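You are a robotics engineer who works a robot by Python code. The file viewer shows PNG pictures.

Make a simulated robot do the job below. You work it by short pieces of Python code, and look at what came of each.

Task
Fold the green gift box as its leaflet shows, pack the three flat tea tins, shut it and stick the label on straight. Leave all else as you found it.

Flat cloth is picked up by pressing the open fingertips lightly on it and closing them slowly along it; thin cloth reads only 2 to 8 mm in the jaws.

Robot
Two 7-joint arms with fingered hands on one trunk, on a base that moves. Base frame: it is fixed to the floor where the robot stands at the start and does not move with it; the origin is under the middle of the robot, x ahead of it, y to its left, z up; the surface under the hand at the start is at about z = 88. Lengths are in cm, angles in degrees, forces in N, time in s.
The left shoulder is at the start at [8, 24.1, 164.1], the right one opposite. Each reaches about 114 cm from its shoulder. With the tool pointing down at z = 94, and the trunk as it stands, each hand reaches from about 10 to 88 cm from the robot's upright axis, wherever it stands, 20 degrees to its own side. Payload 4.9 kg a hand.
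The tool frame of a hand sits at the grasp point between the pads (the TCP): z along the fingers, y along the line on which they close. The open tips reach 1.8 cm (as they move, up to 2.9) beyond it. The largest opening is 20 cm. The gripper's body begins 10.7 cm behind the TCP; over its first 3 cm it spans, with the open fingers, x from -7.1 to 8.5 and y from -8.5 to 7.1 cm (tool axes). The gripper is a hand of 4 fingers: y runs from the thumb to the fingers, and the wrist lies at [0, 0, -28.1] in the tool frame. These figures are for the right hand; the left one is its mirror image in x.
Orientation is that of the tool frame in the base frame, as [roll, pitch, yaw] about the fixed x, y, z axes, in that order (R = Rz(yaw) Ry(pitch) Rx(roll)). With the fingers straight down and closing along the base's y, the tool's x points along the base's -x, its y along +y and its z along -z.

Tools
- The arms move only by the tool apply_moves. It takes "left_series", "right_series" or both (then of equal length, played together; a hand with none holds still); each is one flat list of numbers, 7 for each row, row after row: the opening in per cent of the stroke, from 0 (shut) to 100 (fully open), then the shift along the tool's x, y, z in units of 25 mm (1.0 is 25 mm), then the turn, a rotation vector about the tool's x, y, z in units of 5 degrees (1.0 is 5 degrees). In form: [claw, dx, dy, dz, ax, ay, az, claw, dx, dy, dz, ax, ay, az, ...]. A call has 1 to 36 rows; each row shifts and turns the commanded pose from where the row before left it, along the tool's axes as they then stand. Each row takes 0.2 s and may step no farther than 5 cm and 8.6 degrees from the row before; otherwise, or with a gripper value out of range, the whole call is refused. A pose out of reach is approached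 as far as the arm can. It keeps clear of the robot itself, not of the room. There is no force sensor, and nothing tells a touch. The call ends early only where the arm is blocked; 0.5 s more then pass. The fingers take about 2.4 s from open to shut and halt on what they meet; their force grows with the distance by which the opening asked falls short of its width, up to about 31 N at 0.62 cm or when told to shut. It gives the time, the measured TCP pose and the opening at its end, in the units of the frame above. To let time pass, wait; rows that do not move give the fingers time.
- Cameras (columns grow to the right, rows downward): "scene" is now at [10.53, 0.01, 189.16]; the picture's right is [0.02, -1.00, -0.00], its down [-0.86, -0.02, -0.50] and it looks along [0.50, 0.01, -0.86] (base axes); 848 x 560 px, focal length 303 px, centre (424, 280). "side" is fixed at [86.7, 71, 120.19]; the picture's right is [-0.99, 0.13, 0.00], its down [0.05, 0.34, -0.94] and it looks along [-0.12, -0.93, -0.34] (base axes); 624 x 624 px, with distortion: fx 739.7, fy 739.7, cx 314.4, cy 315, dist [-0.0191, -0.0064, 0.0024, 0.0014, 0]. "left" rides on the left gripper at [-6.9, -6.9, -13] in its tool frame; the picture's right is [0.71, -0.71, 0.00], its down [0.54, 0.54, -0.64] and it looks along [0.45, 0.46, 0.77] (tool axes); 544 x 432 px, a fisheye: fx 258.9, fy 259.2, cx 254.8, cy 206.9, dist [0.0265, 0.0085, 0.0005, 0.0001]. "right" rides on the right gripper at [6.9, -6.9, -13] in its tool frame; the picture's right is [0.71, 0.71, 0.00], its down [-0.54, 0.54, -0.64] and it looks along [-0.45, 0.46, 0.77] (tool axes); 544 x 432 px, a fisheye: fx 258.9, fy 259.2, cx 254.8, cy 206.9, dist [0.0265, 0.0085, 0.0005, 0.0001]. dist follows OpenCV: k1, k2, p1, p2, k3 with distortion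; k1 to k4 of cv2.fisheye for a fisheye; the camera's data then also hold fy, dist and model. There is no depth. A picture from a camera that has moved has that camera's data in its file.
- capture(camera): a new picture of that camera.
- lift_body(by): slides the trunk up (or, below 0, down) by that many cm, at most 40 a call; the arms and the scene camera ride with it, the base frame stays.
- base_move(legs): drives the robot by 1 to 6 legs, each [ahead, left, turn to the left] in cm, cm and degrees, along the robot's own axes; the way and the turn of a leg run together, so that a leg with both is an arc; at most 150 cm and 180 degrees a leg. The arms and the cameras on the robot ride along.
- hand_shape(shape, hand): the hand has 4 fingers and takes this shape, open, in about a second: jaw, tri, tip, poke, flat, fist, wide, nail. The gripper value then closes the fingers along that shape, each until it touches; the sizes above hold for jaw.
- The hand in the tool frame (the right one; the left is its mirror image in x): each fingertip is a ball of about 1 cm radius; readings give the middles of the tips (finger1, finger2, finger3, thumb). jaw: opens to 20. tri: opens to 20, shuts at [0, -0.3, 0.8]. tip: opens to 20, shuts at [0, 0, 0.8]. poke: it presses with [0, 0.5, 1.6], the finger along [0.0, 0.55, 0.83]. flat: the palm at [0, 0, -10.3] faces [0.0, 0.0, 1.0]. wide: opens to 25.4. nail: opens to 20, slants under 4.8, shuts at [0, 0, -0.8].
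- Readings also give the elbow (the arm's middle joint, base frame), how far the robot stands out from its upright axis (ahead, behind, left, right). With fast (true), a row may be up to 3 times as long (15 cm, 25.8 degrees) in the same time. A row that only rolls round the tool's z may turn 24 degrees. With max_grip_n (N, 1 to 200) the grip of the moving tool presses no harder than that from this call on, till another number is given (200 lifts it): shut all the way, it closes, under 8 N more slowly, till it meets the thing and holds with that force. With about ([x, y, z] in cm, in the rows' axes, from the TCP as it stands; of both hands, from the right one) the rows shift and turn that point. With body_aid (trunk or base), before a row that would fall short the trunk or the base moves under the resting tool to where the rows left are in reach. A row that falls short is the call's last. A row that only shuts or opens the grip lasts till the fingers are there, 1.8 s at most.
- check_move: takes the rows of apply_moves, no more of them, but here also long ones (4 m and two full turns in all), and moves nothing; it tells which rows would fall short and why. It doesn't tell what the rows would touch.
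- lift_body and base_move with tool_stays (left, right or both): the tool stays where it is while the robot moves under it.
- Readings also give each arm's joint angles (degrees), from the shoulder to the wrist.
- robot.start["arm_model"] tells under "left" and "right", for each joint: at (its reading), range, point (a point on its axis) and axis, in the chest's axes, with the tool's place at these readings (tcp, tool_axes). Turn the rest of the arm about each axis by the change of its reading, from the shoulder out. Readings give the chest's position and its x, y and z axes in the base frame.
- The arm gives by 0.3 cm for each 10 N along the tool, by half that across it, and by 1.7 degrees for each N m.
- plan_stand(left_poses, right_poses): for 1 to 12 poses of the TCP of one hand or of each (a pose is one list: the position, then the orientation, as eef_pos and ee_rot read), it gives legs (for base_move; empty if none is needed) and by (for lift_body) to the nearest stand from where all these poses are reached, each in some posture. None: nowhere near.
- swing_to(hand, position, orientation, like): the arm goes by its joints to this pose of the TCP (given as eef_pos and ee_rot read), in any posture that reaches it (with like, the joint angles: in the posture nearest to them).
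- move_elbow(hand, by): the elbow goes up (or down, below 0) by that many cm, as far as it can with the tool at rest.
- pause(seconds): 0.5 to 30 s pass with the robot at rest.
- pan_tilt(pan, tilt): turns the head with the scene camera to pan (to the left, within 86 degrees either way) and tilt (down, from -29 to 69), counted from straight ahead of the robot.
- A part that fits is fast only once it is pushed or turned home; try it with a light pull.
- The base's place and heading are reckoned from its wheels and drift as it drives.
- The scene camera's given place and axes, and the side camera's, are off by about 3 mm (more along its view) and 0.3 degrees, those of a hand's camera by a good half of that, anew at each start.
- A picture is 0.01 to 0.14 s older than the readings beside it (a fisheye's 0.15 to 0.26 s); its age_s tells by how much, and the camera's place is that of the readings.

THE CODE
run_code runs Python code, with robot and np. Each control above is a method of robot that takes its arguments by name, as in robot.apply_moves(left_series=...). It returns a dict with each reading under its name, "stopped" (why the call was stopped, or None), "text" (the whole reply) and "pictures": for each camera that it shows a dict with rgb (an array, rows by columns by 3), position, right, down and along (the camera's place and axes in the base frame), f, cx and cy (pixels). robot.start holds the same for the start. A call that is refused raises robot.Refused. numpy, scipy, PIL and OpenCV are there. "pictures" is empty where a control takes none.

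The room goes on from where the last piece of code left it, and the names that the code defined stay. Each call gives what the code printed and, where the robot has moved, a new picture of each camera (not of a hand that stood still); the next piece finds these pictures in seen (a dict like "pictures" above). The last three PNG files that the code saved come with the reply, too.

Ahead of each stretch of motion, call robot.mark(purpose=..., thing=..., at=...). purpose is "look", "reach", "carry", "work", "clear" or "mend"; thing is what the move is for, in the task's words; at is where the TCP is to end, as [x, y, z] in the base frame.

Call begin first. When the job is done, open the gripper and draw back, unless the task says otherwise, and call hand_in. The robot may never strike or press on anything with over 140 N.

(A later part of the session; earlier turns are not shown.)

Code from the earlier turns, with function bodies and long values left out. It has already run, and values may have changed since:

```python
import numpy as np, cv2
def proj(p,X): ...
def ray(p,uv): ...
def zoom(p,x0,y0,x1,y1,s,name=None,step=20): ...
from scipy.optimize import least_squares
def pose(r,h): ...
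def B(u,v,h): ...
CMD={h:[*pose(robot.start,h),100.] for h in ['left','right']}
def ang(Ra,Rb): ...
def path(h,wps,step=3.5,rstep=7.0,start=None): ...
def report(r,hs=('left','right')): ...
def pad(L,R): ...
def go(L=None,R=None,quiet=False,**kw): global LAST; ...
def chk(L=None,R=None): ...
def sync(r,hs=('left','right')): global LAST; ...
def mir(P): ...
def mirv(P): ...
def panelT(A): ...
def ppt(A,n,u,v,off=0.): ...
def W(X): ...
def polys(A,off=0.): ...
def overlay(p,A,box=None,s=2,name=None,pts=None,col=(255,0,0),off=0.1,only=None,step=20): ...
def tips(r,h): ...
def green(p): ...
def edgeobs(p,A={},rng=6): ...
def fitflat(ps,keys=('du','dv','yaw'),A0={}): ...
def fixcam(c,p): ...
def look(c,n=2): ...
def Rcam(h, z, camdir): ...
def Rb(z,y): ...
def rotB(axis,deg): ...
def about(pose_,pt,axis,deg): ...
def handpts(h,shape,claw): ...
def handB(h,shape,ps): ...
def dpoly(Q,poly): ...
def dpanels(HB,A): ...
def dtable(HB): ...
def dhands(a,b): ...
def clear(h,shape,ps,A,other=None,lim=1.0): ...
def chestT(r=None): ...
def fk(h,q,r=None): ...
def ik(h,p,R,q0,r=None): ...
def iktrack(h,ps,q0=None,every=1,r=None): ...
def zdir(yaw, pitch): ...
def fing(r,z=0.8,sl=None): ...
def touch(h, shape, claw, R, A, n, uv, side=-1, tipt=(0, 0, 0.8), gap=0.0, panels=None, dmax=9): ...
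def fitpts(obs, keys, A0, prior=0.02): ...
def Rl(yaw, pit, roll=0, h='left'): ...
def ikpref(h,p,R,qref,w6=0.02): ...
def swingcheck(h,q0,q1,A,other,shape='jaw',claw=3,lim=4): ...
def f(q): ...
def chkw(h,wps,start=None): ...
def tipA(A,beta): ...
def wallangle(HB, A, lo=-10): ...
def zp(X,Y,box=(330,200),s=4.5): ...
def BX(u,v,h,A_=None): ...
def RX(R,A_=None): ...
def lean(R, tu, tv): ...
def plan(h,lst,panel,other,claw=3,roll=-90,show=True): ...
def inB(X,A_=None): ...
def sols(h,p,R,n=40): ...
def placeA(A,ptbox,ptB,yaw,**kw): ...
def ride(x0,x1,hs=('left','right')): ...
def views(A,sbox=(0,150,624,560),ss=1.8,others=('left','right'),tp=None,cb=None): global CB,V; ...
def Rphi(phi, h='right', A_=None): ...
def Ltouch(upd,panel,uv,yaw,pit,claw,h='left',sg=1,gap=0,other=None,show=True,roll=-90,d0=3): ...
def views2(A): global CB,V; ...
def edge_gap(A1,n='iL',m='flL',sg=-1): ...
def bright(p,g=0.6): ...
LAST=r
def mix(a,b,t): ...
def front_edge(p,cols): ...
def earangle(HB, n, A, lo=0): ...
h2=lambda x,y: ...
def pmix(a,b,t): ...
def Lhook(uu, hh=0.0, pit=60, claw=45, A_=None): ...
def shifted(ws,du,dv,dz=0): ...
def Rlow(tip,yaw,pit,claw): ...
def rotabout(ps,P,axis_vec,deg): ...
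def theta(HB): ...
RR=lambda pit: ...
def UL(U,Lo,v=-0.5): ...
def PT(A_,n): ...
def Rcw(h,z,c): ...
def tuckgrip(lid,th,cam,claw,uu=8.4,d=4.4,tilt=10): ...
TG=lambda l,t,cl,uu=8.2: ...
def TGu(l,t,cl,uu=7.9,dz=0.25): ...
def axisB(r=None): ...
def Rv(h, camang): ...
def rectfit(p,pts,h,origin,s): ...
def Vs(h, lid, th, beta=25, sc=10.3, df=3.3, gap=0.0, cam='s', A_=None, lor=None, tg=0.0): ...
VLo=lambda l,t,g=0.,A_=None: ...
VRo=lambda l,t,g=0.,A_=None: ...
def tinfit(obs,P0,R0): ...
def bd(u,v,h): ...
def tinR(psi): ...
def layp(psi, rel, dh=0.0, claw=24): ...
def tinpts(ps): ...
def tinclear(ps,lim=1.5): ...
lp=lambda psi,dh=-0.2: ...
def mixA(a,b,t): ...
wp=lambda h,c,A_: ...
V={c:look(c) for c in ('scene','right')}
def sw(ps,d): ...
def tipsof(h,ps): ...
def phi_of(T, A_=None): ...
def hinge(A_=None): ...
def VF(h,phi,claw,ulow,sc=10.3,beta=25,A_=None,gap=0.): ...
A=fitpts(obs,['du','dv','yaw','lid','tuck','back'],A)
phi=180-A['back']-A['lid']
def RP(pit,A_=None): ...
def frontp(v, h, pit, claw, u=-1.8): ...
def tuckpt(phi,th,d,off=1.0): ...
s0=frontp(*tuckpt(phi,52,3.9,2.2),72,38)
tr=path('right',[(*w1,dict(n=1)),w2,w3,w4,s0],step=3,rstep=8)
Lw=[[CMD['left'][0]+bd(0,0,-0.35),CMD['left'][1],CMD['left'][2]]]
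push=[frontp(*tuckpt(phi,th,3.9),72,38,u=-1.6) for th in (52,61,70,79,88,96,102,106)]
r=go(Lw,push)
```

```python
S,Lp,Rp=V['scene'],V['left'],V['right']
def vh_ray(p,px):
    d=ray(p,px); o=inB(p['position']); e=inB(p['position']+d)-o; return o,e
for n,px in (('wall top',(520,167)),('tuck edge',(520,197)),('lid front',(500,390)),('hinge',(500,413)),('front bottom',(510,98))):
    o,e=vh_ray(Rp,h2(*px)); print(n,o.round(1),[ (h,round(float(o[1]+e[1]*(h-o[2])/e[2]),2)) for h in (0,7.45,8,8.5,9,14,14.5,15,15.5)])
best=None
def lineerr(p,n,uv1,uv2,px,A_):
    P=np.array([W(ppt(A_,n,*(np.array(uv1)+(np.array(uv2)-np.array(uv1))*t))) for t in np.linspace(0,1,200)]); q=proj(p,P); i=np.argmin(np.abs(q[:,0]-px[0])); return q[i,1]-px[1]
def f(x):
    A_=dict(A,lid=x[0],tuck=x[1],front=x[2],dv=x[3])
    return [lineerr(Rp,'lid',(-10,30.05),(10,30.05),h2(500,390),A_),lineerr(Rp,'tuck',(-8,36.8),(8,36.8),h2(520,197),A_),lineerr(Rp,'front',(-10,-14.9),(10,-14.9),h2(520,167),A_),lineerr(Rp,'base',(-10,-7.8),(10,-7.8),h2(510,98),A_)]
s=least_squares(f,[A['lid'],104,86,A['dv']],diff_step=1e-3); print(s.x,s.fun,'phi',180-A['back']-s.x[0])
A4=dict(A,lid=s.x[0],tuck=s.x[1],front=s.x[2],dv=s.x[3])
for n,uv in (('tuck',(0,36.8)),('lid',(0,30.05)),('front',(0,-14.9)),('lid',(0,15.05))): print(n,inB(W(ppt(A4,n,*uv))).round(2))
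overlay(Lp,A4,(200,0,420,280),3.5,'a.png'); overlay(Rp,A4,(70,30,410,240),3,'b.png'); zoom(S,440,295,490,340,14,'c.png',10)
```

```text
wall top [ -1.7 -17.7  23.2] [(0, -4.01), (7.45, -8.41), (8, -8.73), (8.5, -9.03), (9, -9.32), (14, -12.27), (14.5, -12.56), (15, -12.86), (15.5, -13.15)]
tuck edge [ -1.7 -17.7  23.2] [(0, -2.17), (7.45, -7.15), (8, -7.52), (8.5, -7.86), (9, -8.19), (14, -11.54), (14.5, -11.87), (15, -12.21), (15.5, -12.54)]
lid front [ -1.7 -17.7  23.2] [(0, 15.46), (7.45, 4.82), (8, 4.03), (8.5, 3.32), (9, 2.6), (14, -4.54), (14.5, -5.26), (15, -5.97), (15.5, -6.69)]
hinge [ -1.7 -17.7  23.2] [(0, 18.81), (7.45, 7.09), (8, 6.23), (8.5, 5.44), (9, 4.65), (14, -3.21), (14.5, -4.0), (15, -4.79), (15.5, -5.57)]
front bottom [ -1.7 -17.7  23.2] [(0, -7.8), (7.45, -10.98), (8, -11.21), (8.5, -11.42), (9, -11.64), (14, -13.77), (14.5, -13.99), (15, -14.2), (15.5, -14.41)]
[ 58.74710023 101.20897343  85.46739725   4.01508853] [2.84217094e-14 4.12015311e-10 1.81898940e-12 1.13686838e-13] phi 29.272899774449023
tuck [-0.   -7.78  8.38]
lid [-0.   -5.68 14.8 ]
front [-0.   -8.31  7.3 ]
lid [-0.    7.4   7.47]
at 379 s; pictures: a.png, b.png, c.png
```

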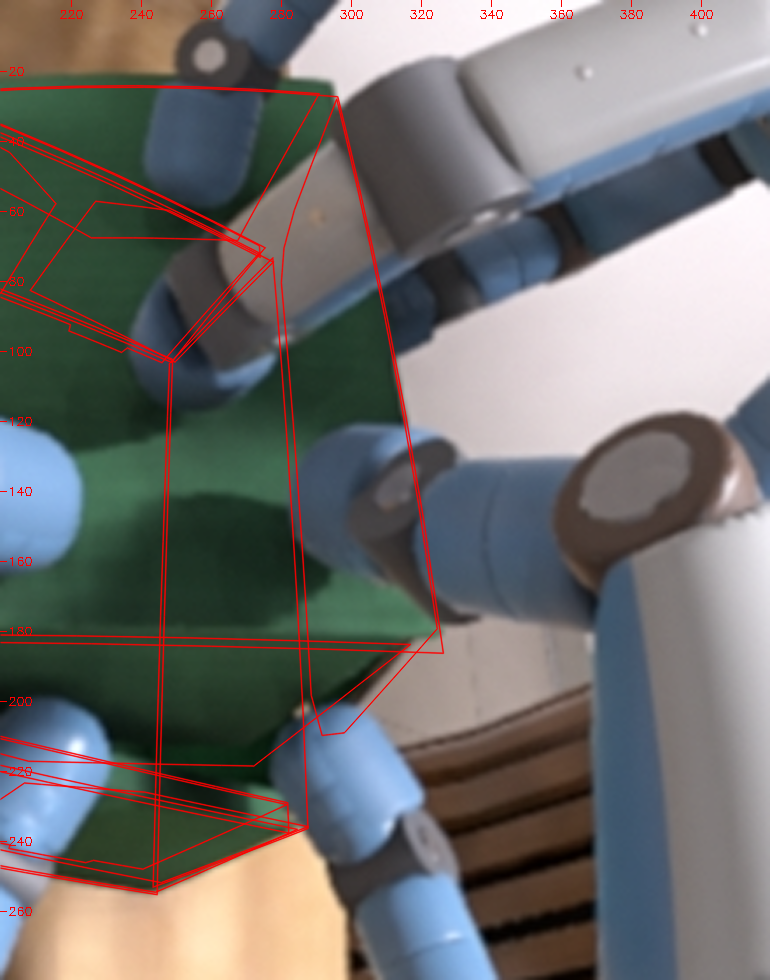

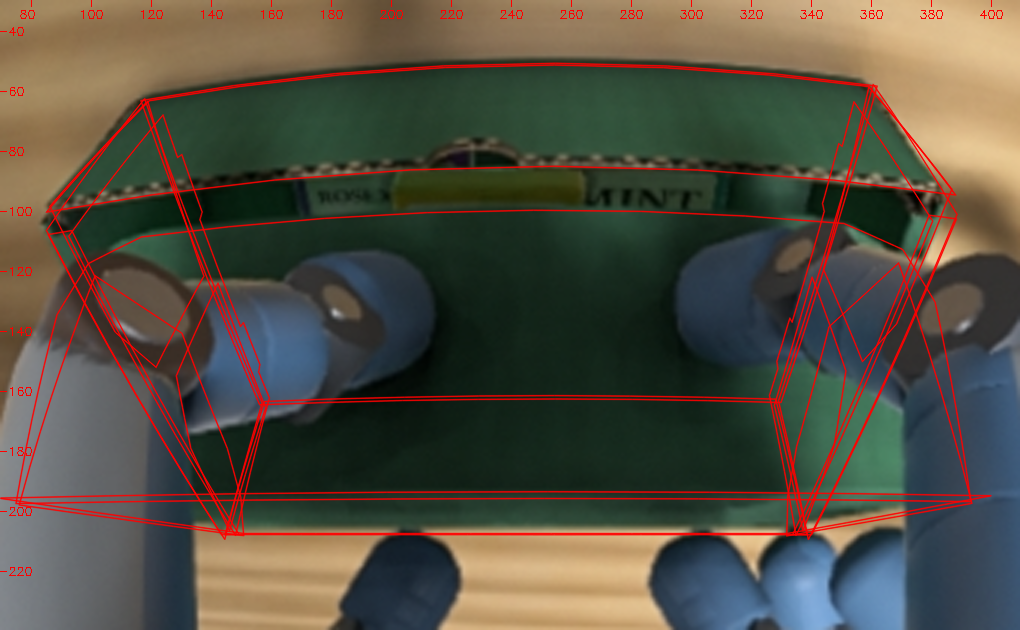

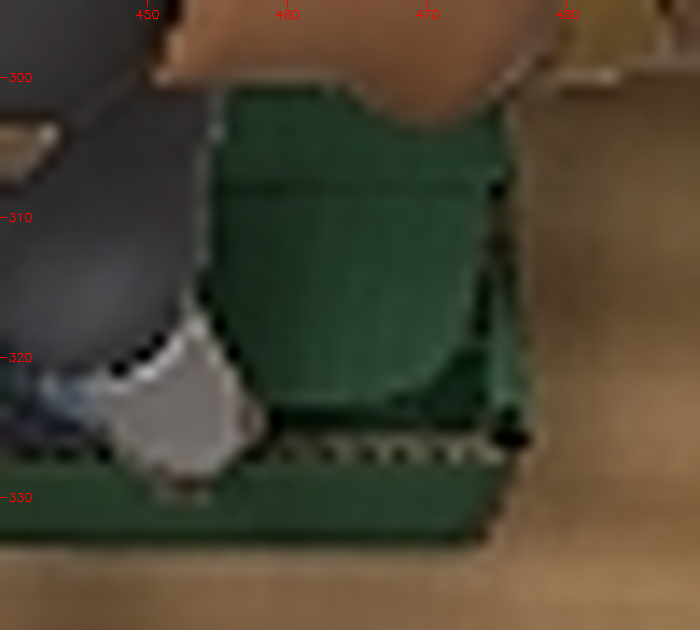

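```python
A=A4; Hg,ax=hinge(); H=inB(Hg)
c0=list(CMD['right']); c1=[c0[0]+bd(0,0.3,0),c0[1],c0[2]]
Rw=[rotabout(c1,Hg,ax,d) for d in (1,3.5,6,8.5,10.5)]
Rw=[[w[0],c0[1],w[2]] if False else w for w in Rw]
for w in Rw: T=inB(tipsof('right',w)); print(T[0].round(2),T[1].round(2),round(phi_of(T[1]),1))
# keep the hand's pitch from flattening: same front tips, pitch rising a little
Rw=[frontp(*inB(tipsof('right',w))[0][1:],p_,38,u=-1.6) for w,p_ in zip(Rw,(72,71.5,71,70.5,70))]
for w in Rw: T=inB(tipsof('right',w)); print(T[0].round(2),T[1].round(2),round(phi_of(T[1]),1),clear('right','jaw',w,dict(A,lid=70),handB('left','jaw',[*pose(LAST,'left'),29.5]),-5))
print(chkw('right',Rw))
```

```text
[-4.99 -6.99 11.86] [-4.99 -0.57 14.07] 34.1
[-4.99 -7.17 11.22] [-4.99 -0.86 13.71] 31.6
[-4.99 -7.32 10.58] [-4.99 -1.12 13.34] 29.1
[-4.99 -7.44  9.93] [-4.99 -1.37 12.96] 26.6
[-4.99 -7.52  9.41] [-4.99 -1.55 12.65] 24.6
[-4.99 -6.99 11.86] [-4.99 -0.54 13.95] 33.7  hands:2.4(f2d/thd)
[-4.99 -7.17 11.22] [-4.99 -0.73 13.38] 30.3  hands:2.1(f2m/thd)
[-4.99 -7.32 10.58] [-4.99 -0.9  12.79] 26.9  hands:1.8(f2m/thd)
[-4.99 -7.44  9.93] [-4.99 -1.04 12.2 ] 23.4  hands:1.5(f2m/thd)
[-4.99 -7.52  9.41] [-4.99 -1.14 11.74] 20.6  hands:1.3(f2m/thd)
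every row is in reach
at 379 s; pictures: scene, side
```

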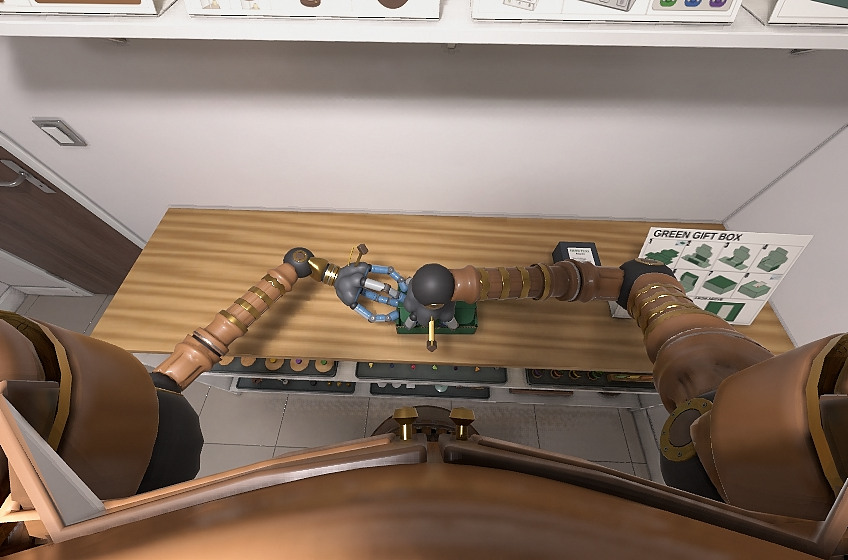

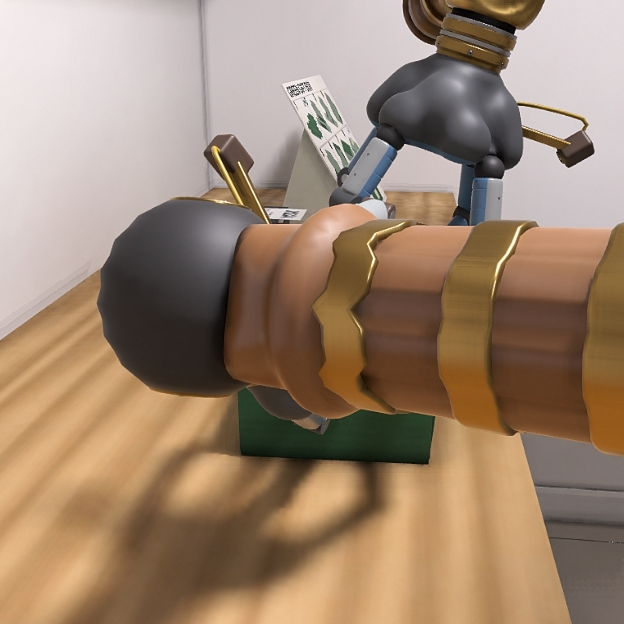

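```python
robot.mark(purpose='work',thing='lid of the green gift box',at=list(map(float,Rw[-1][0])))
r=go(R=Rw); print(inB(tips(r,'left')).round(2),r['left_fingertips']); print(inB(tips(r,'right')).round(2)); A.update(lid=180-A['back']-19,tuck=107); views2(A)
zoom(V['scene'],430,290,490,340,14,'c.png',10)
```

```text
right tcp [-9.46 -0.93 11.56] err [-0.17 -0.3   0.23] rot err 0.5 gap 7.69 jaw q [36.2, 54.5, -115.9, 128.7, 26.9, -97.4, 51.0]
t 380.8 stopped None chest [27.79, 20.53, 152.63]
[[ -9.45   1.59  12.68]
 [-11.69  -0.94   8.58]
 [-11.7   -5.74  11.16]
 [ -9.32  -3.09  15.55]] [[-3.85, -0.02, 0.77], [-0.06, 3.7, 0.77], [3.96, 0.03, 0.83], [-0.03, -3.97, 0.83]]
[[-5.22 -7.95  9.56]
 [-5.17 -1.39 12.07]
 [ 1.55 -1.36 12.04]
 [ 1.73 -7.85  9.57]]
scene crop ((350, 230), 6)
at 381 s; pictures: scene, right, side, a.png, b.png, c.png
```

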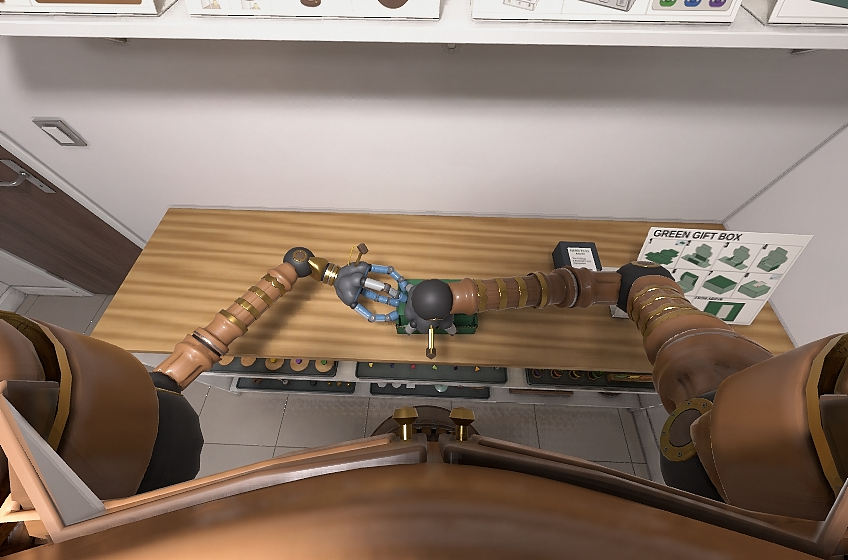

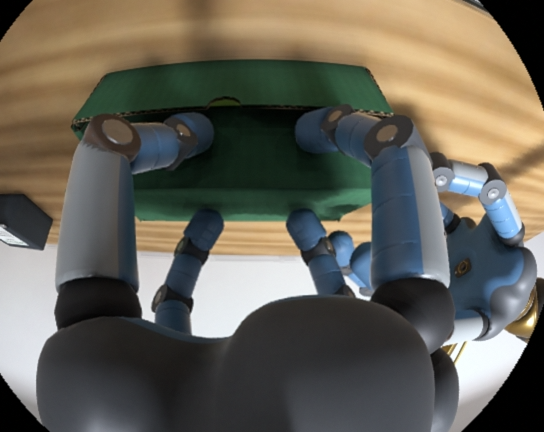

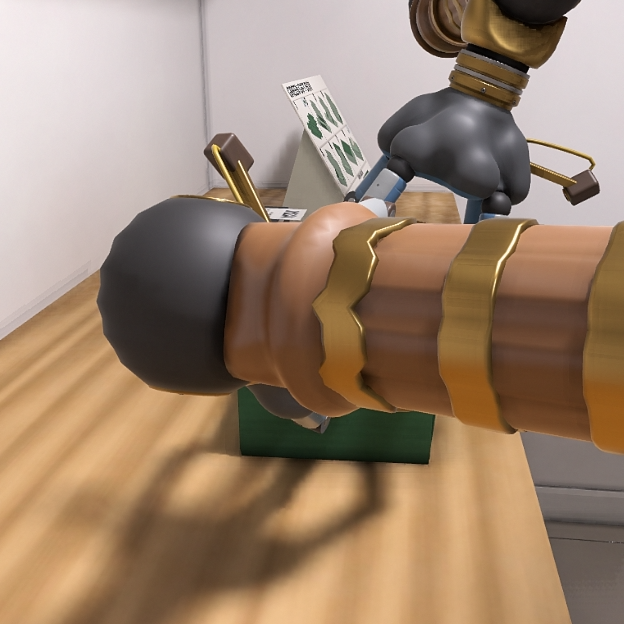

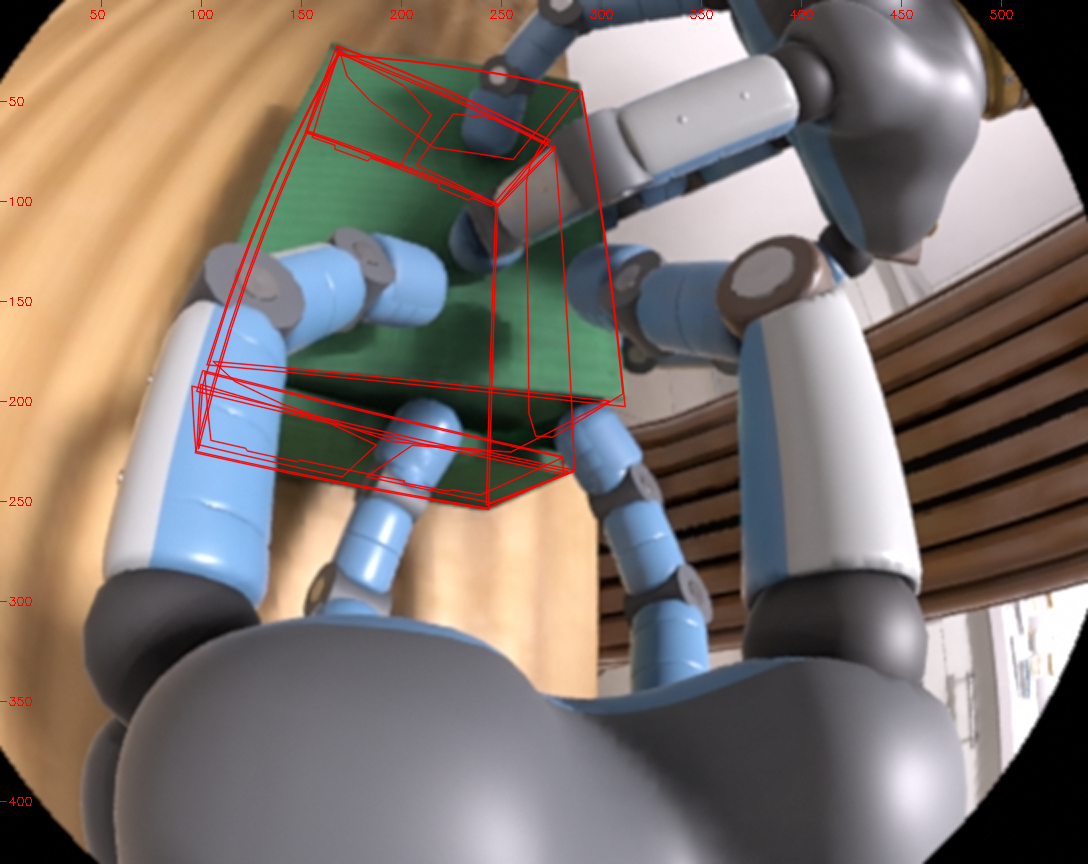

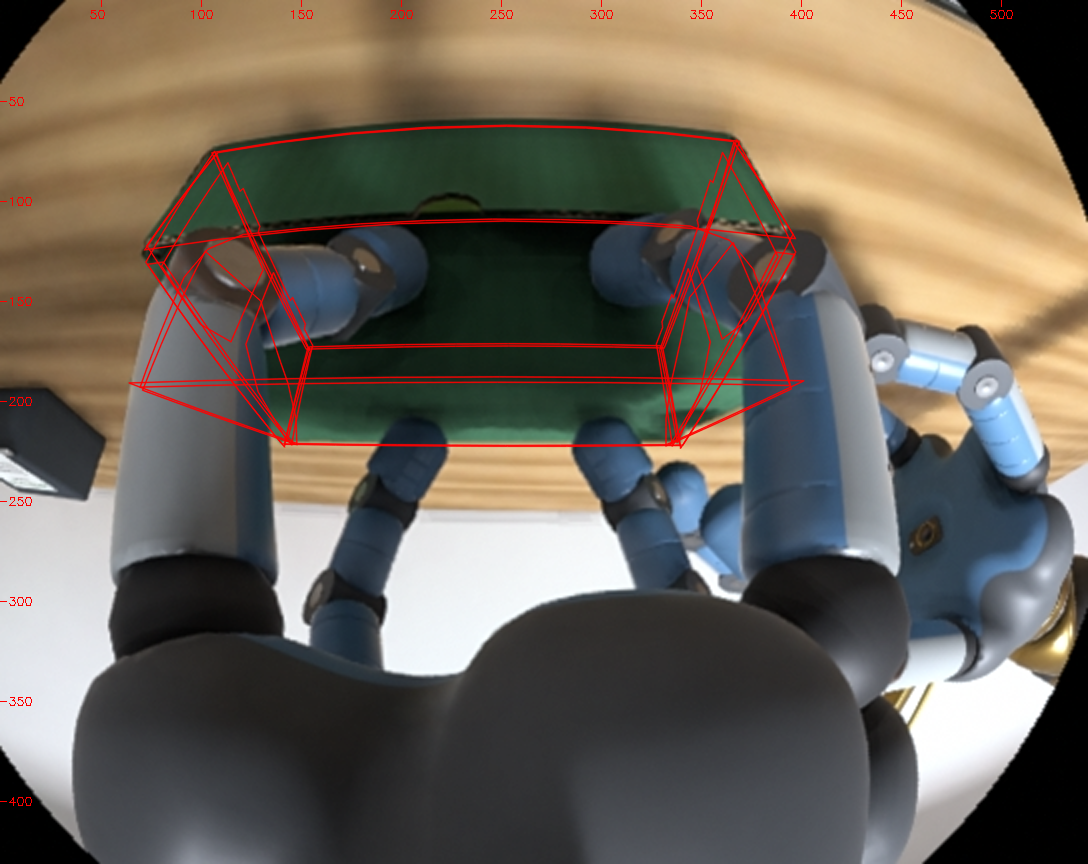

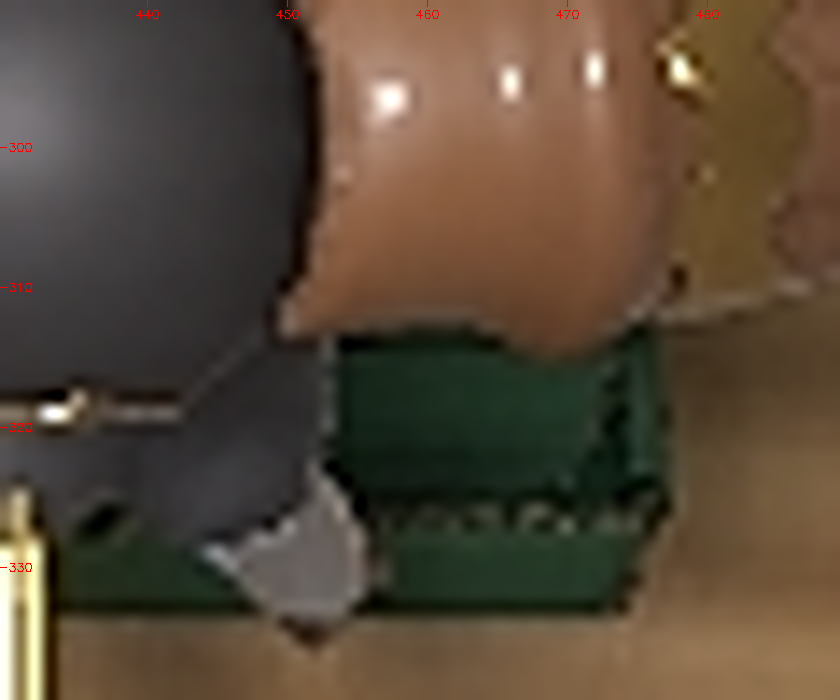

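```python
def rearp(v,h,pit,claw,u=-1.6):
    c,s=np.cos(np.radians(pit)),np.sin(np.radians(pit)); side=(1+claw/10)*2**.5
    return frontp(v-side*s,h-side*c,pit,claw,u)
rad=9.55; angs=[25.5,23,19.5,16,12.5,9.5,7,5.4,4.6]; fh=[9.4,9.35,9.3,9.2,9.1,9.0,8.9,8.8,8.75]; cl=[39,40,41,42,42,42,42,42,42]
Rw=[]
for a,f_,c in zip(angs,fh,cl):
    v,h=H[1]-rad*np.cos(np.radians(a)),H[2]+rad*np.sin(np.radians(a)); side=(1+c/10)*2**.5
    Rw.append(rearp(v,h,90-np.degrees(np.arcsin((h-f_)/side)),c))
l0_=list(CMD['left'])
Lw=path('left',[(l0_[0]+bd(-0.3,0,1.0),l0_[1],None,dict(n=1)),(l0_[0]+bd(-2.2,0,1.8),l0_[1],None,dict(n=1)),(l0_[0]+bd(-7,0,3.5),l0_[1],None,dict(n=3))])
for i,w in enumerate(Rw):
    T=inB(tipsof('right',w)); ph=phi_of(T[1]); lw=Lw[min(i,len(Lw)-1)]
    print(T[0].round(2),T[1].round(2),round(ph,1),clear('right','jaw',w,dict(A,lid=180-A['back']-ph,tuck=92+ph*.4),handB('left','jaw',lw),0.3))
print(chkw('right',Rw),chkw('left',Lw))
```

```text
[-5.06 -7.75  9.4 ] [-5.06 -1.17 11.58] 19.7  lid:-0.2(f3d@1.9,24.6-) tuck:-0.7(thd@1.9,33.3-) hands:1.3(f2m/thd)
[-5.14 -8.17  9.35] [-5.14 -1.34 11.2 ] 17.2  lid:-0.2(f2d@-5.1,24.6-) tuck:-0.3(thd@1.9,32.8-) hands:2.5(f2p/thd)
[-5.21 -8.64  9.3 ] [-5.21 -1.56 10.65] 13.7  lid:-0.2(f2d@-5.2,24.6-) tuck:0.1(f1d@-5.2,31.9-) hands:4.0(f2p/thd)
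[-5.28 -9.03  9.2 ] [-5.28 -1.73 10.1 ] 10.2  lid:-0.2(f2d@-5.3,24.6-) hands:5.5(f2p/f1d)
[-5.28 -9.22  9.1 ] [-5.28 -1.88  9.53] 6.7  lid:-0.2(f2d@-5.3,24.6-) hands:6.9(f2p/f1d)
[-5.28 -9.33  9.  ] [-5.28 -1.97  9.04] 3.7  lid:-0.2(f2d@-5.3,24.6-) hands:6.9(f2p/f1d)
[-5.28 -9.38  8.9 ] [-5.28 -2.03  8.63] 1.2  lid:-0.2(f2d@-5.3,24.6-) hands:6.9(f2p/f1d)
[-5.28 -9.4   8.8 ] [-5.28 -2.06  8.36] -0.4  lid:-0.2(f2d@-5.3,24.6-) hands:6.9(f2p/f1d)
[-5.28 -9.41  8.75] [-5.28 -2.07  8.23] -1.2  lid:-0.2(f2d@-5.3,24.6-) hands:6.9(f2p/f1d)
every row is in reach every row is in reach
at 381 s; pictures: scene, side
```

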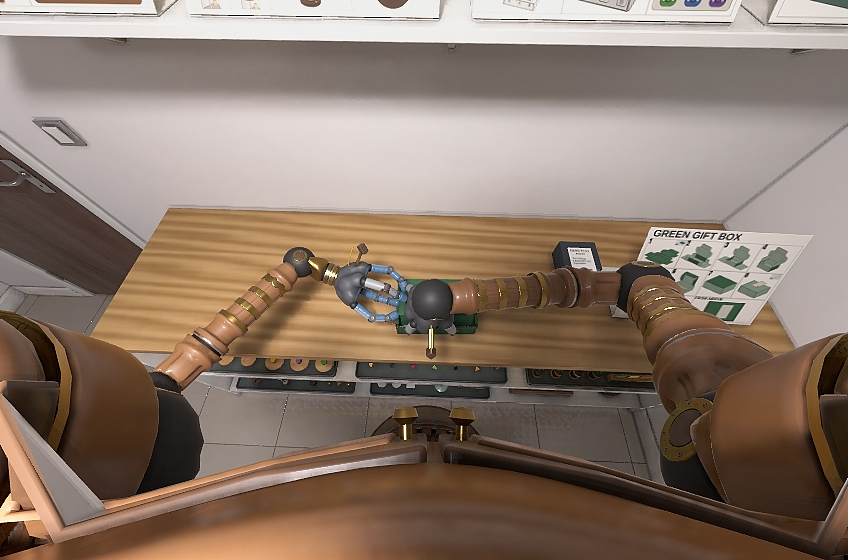

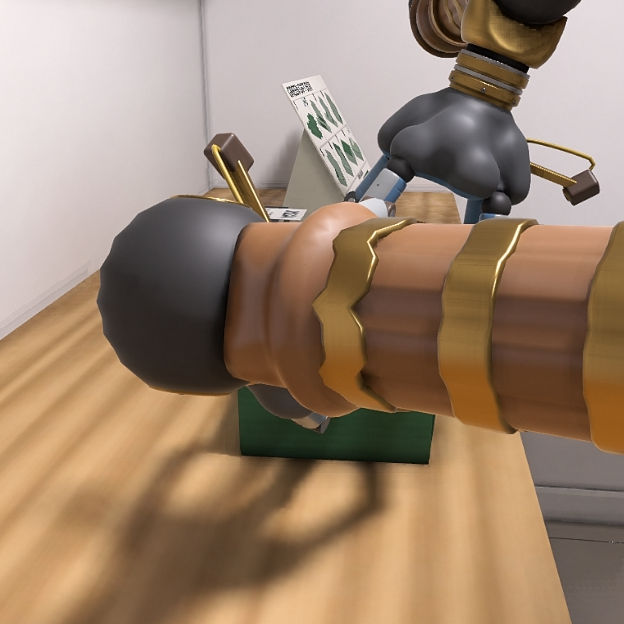

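```python
robot.mark(purpose='work',thing='lid of the green gift box',at=list(map(float,Rw[-1][0])))
r=go(Lw,Rw); print(inB(tips(r,'right')).round(2),r['right_fingertips']); A.update(lid=180-A['back'],tuck=90,flL=90,flR=90); views2(A)
```

```text
left tcp [-25.95   1.4   15.13] err [-0.2  -0.09  0.18] rot err 0.2 gap 5.87 jaw q [84.5, 47.2, -108.1, 99.1, -65.7, 76.5, -103.1]
right tcp [-9.38 -1.74  9.41] err [-0.13 -0.02  0.12] rot err 0.5 gap 8.36 jaw q [36.4, 51.6, -104.8, 117.2, 53.2, -96.3, 38.7]
t 383.3 stopped None chest [28.27, 20.46, 152.59]
[[-5.33 -9.3   8.85]
 [-5.52 -2.25  8.4 ]
 [ 1.87 -2.13  8.43]
 [ 1.92 -9.54  8.79]] [[5.05, 0.0, 0.79], [0.22, 5.16, 0.79], [-5.12, 0.05, 0.75], [0.06, -5.26, 0.86]]
scene crop ((350, 230), 6)
at 383 s; pictures: scene, right, left, side, a.png, b.png, c.png
```

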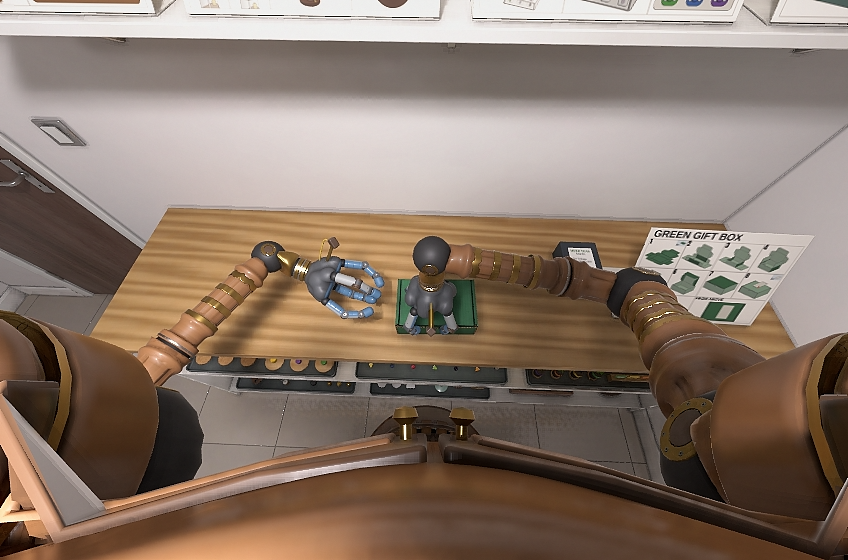

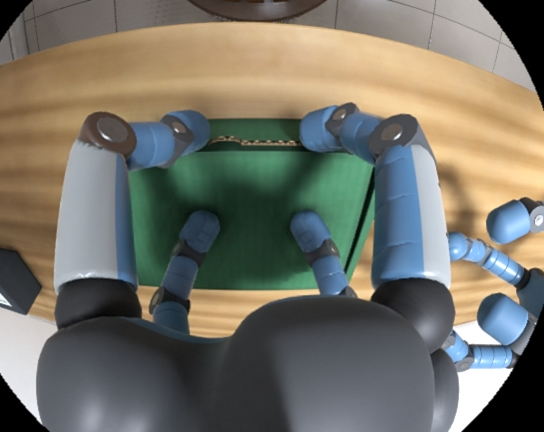

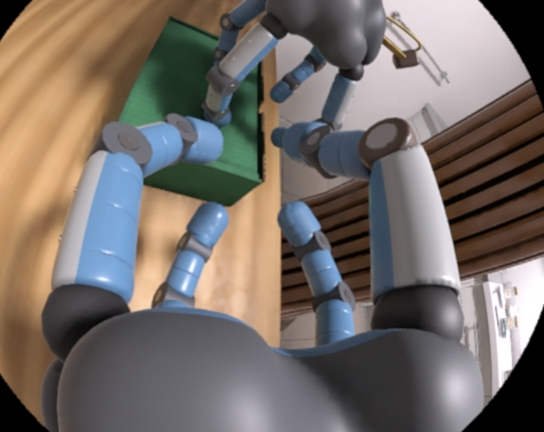

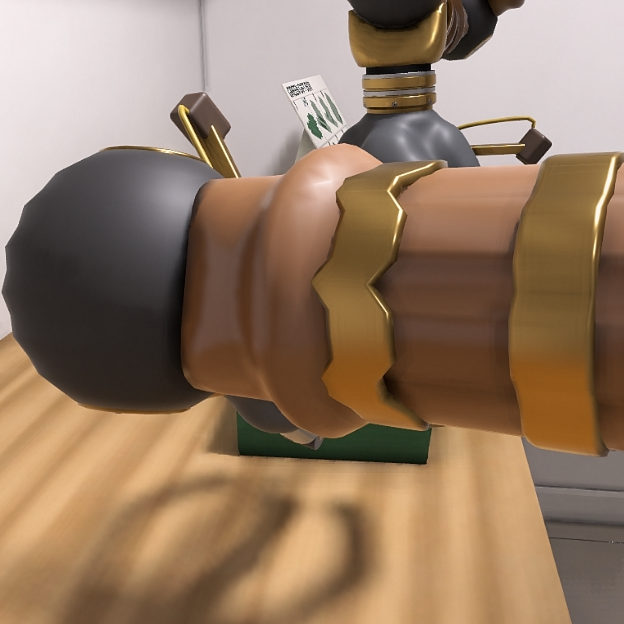

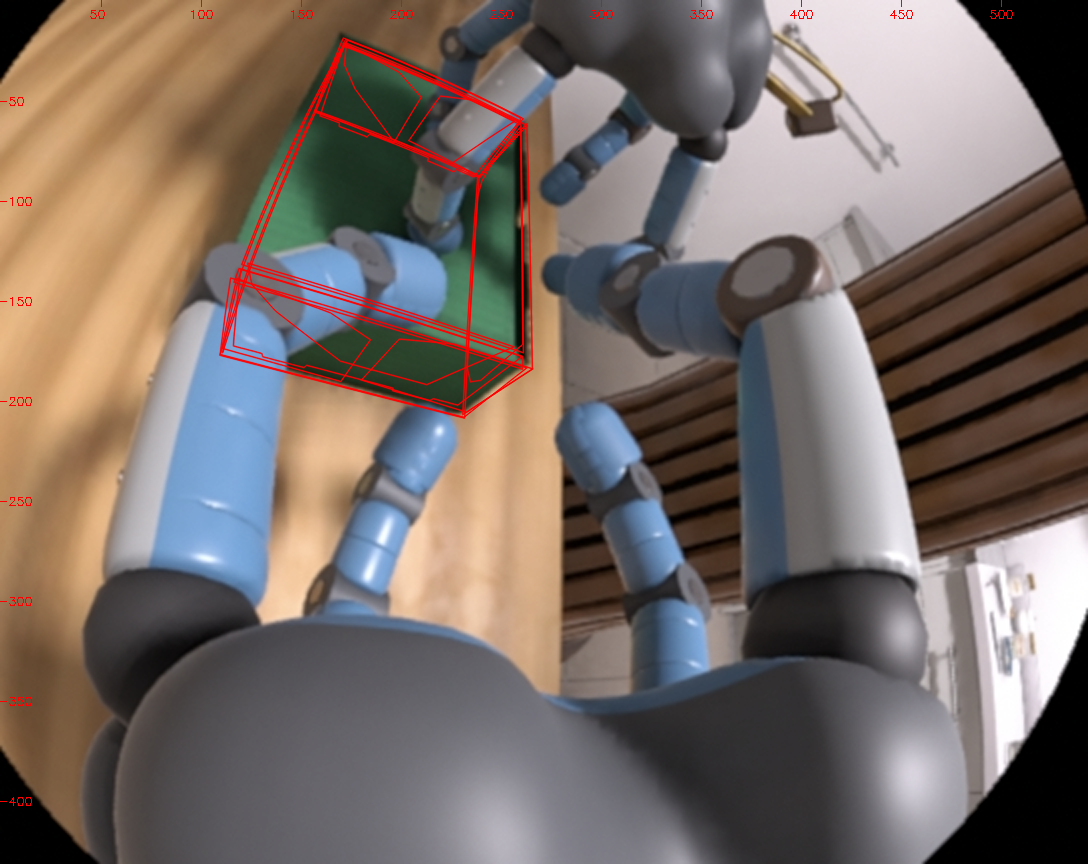

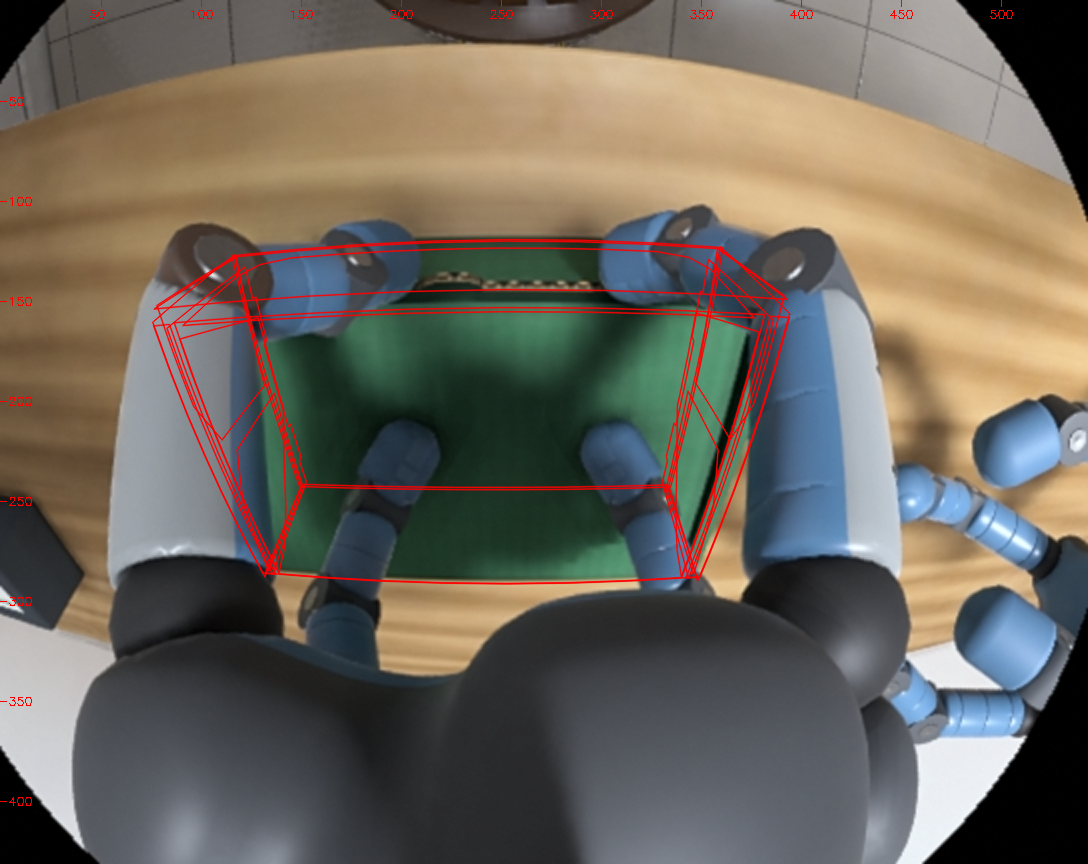

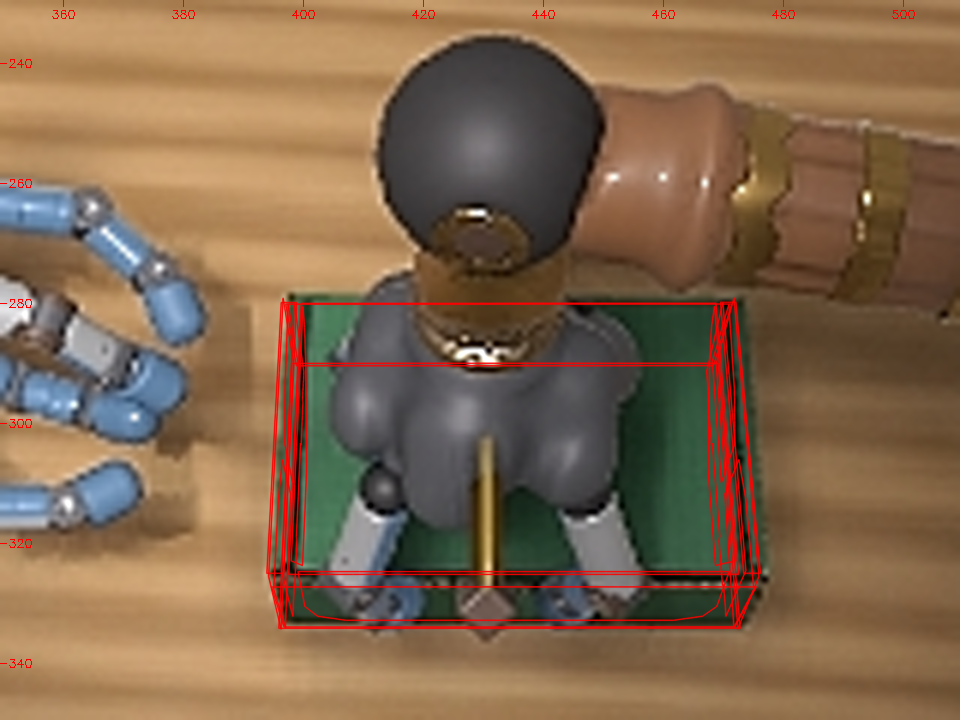

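```python
c0=list(CMD['right'])
Rw=path('right',[(c0[0]+bd(0,0,0.7),None,None,dict(n=1)),(c0[0]+bd(1.5,0,3.2),None,None,dict(n=2))])
robot.mark(purpose='clear',thing='lid of the green gift box',at=list(map(float,Rw[-1][0])))
r=go(R=Rw); views2(A)
zoom(V['left'],130,0,300,220,4.5,'a.png'); zoom(V['right'],60,90,420,310,3,'b.png')
```

```text
right tcp [-7.86 -1.79 12.41] err [-0.11 -0.12 -0.08] rot err 0.4 gap 8.3 jaw q [37.8, 53.6, -103.3, 120.4, 56.3, -98.7, 39.3]
t 385.1 stopped None chest [28.3, 20.43, 152.54]
scene crop ((350, 230), 6)
at 385 s; pictures: scene, right, side, c.png, a.png, b.png
```

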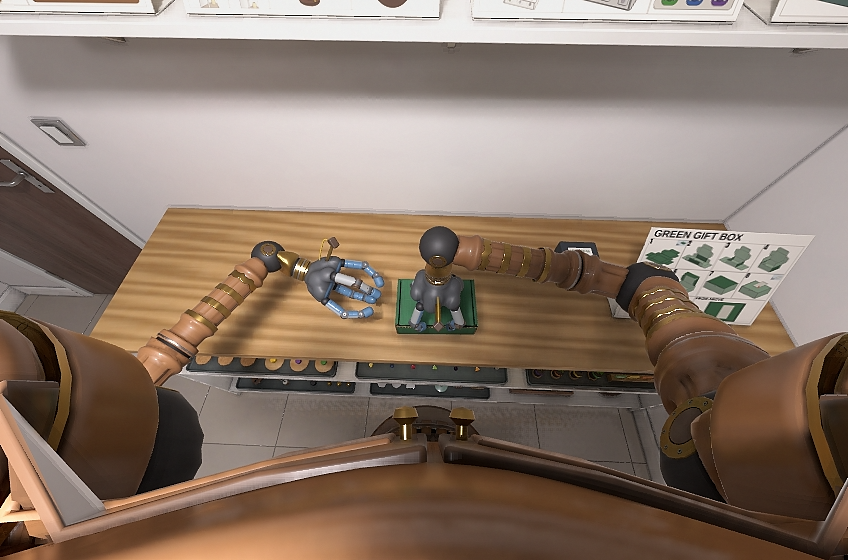

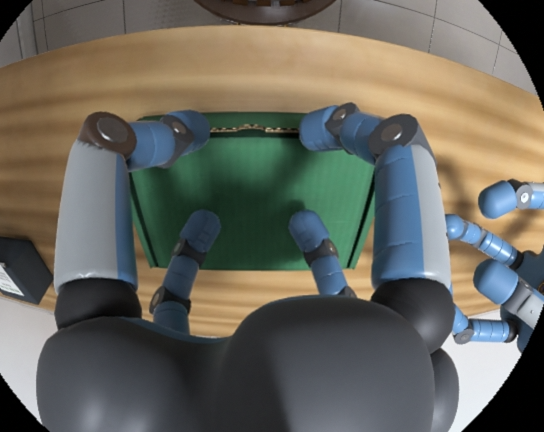

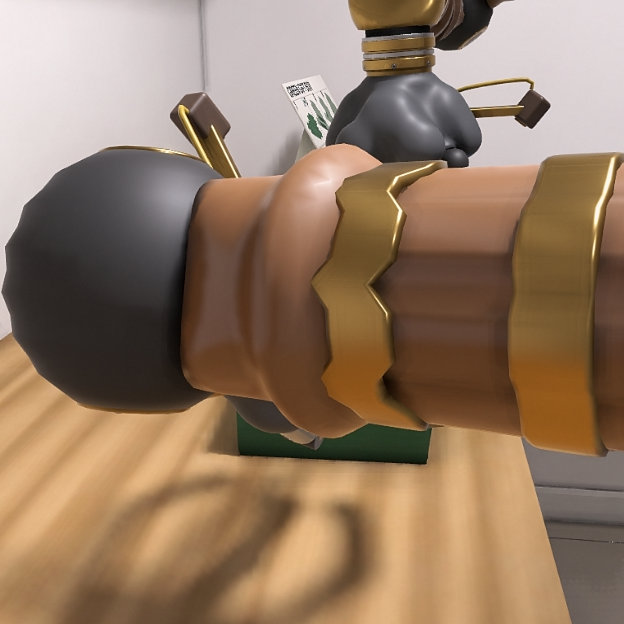

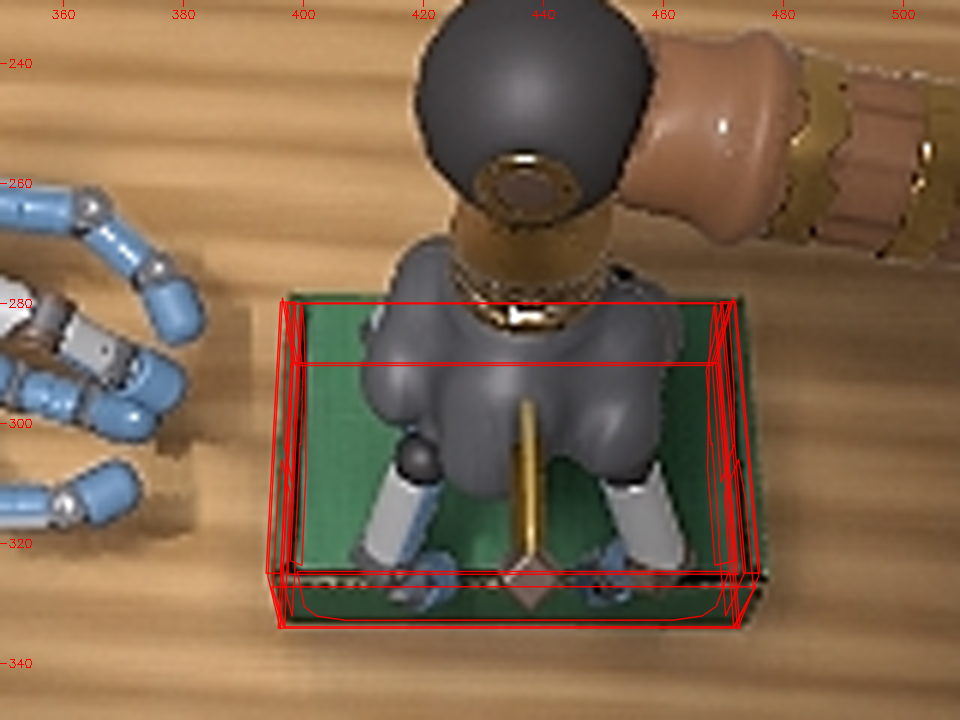

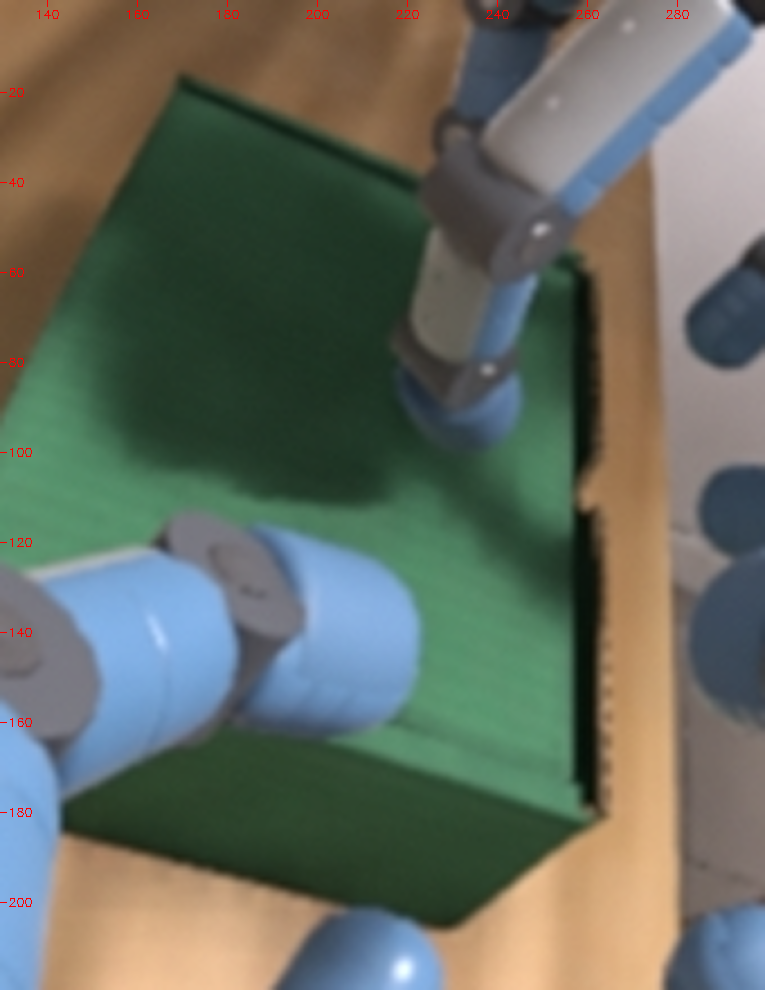

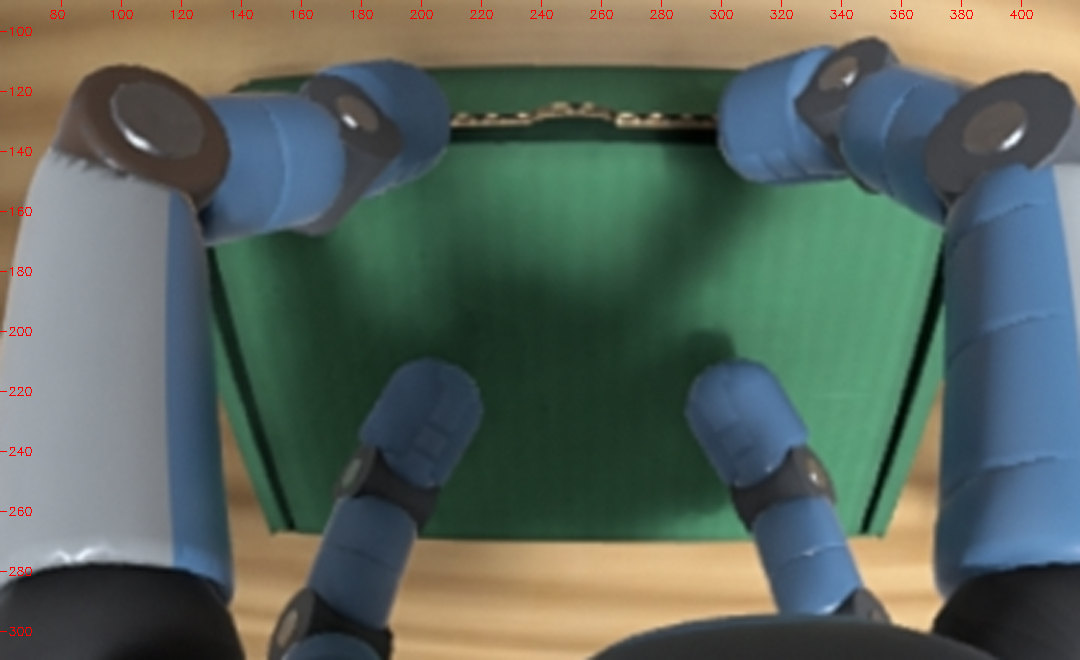

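```python
print(robot.start['arm_model']['right']['range']); print(robot.start['arm_model']['left']['range'])
cur=list(CMD['right'])
def RL(pit,yaw=0,roll=0): return Rl(yaw,pit,roll,'right')
print('roll now',[ (ro,round(ang(cur[1],RL(90,0,ro)))) for ro in (0,90,180,-90)])
for sgn in (1,-1):
    ws=[]
    for t in np.linspace(0,1,16)[1:]:
        ws.append([B(-7.9+48.2*t,-1.8+8.8*t**2,12.4+6*np.sin(np.pi*t)-3.7*t),RL(92-80*t,0,sgn*180*(1-t)),14])
    print(sgn,iktrack('right',ws),chkw('right',ws))
    ws2=ws+[[B(40.3,14.5,7.2),RL(12),14],[B(40.3,10,14),RL(12),14],[B(20,2,14),RL(18),14],[B(-5.8,-1,12),RL(24),14]]
    print('   ',iktrack('right',ws+path('right',ws2[-4:],start=ws[-1])),chkw('right',ws2))
```

```text
[[-107.0, 107.0], [-66.0, 124.0], [-147.0, 147.0], [2.0, 147.0], [-164.0, 164.0], [-115.0, 115.0], [-172.0, 172.0]]
[[-107.0, 107.0], [-66.0, 124.0], [-147.0, 147.0], [2.0, 147.0], [-164.0, 164.0], [-115.0, 115.0], [-172.0, 172.0]]
roll now [(0, 178), (90, 92), (180, 4), (-90, 88)]
1 (array([ 106.,   67., -146.,  105.,   94.,   38.,   97.]), np.float64(12.39)) right hand would fall short: row 12, 13, 14, 15 (row 12: joint 1, 3, 7 at its end (1 is at the shoulder); short by 3.4 cm and 14.0 degrees; another posture of the arm reaches the last pose; with body_aid the robot looks for a place from which the rows are in reach)
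    (array([  31.,   52., -145.,  125.,  150.,  113.,   69.]), np.float64(12.39)) right hand would fall short: row 12, 13, 14, 15, 16, 17, 18, 19 (row 12: joint 1, 3, 7 at its end (1 is at the shoulder); short by 3.4 cm and 14.0 degrees; another posture of the arm reaches the last pose; with body_aid the robot looks for a place from which the rows are in reach)
-1 (array([ 106.,   67., -146.,  105.,  -86.,  -38.,  -83.]), np.float64(1.89)) right hand would fall short: row 12, 13, 14, 15 (row 12: joint 1, 3 at its end (1 is at the shoulder); short by 3.4 cm and 14.0 degrees; another posture of the arm reaches the last pose; with body_aid the robot looks for a place from which the rows are in reach)
    (array([  31.,   52., -145.,  125.,  -30., -113., -111.]), np.float64(7.73)) right hand would fall short: row 12, 13, 14, 15, 18, 19 (row 12: joint 1, 3 at its end (1 is at the shoulder); short by 3.4 cm and 14.0 degrees; another posture of the arm reaches the last pose; with body_aid the robot looks for a place from which the rows are in reach)
at 385 s; pictures: scene, side
```

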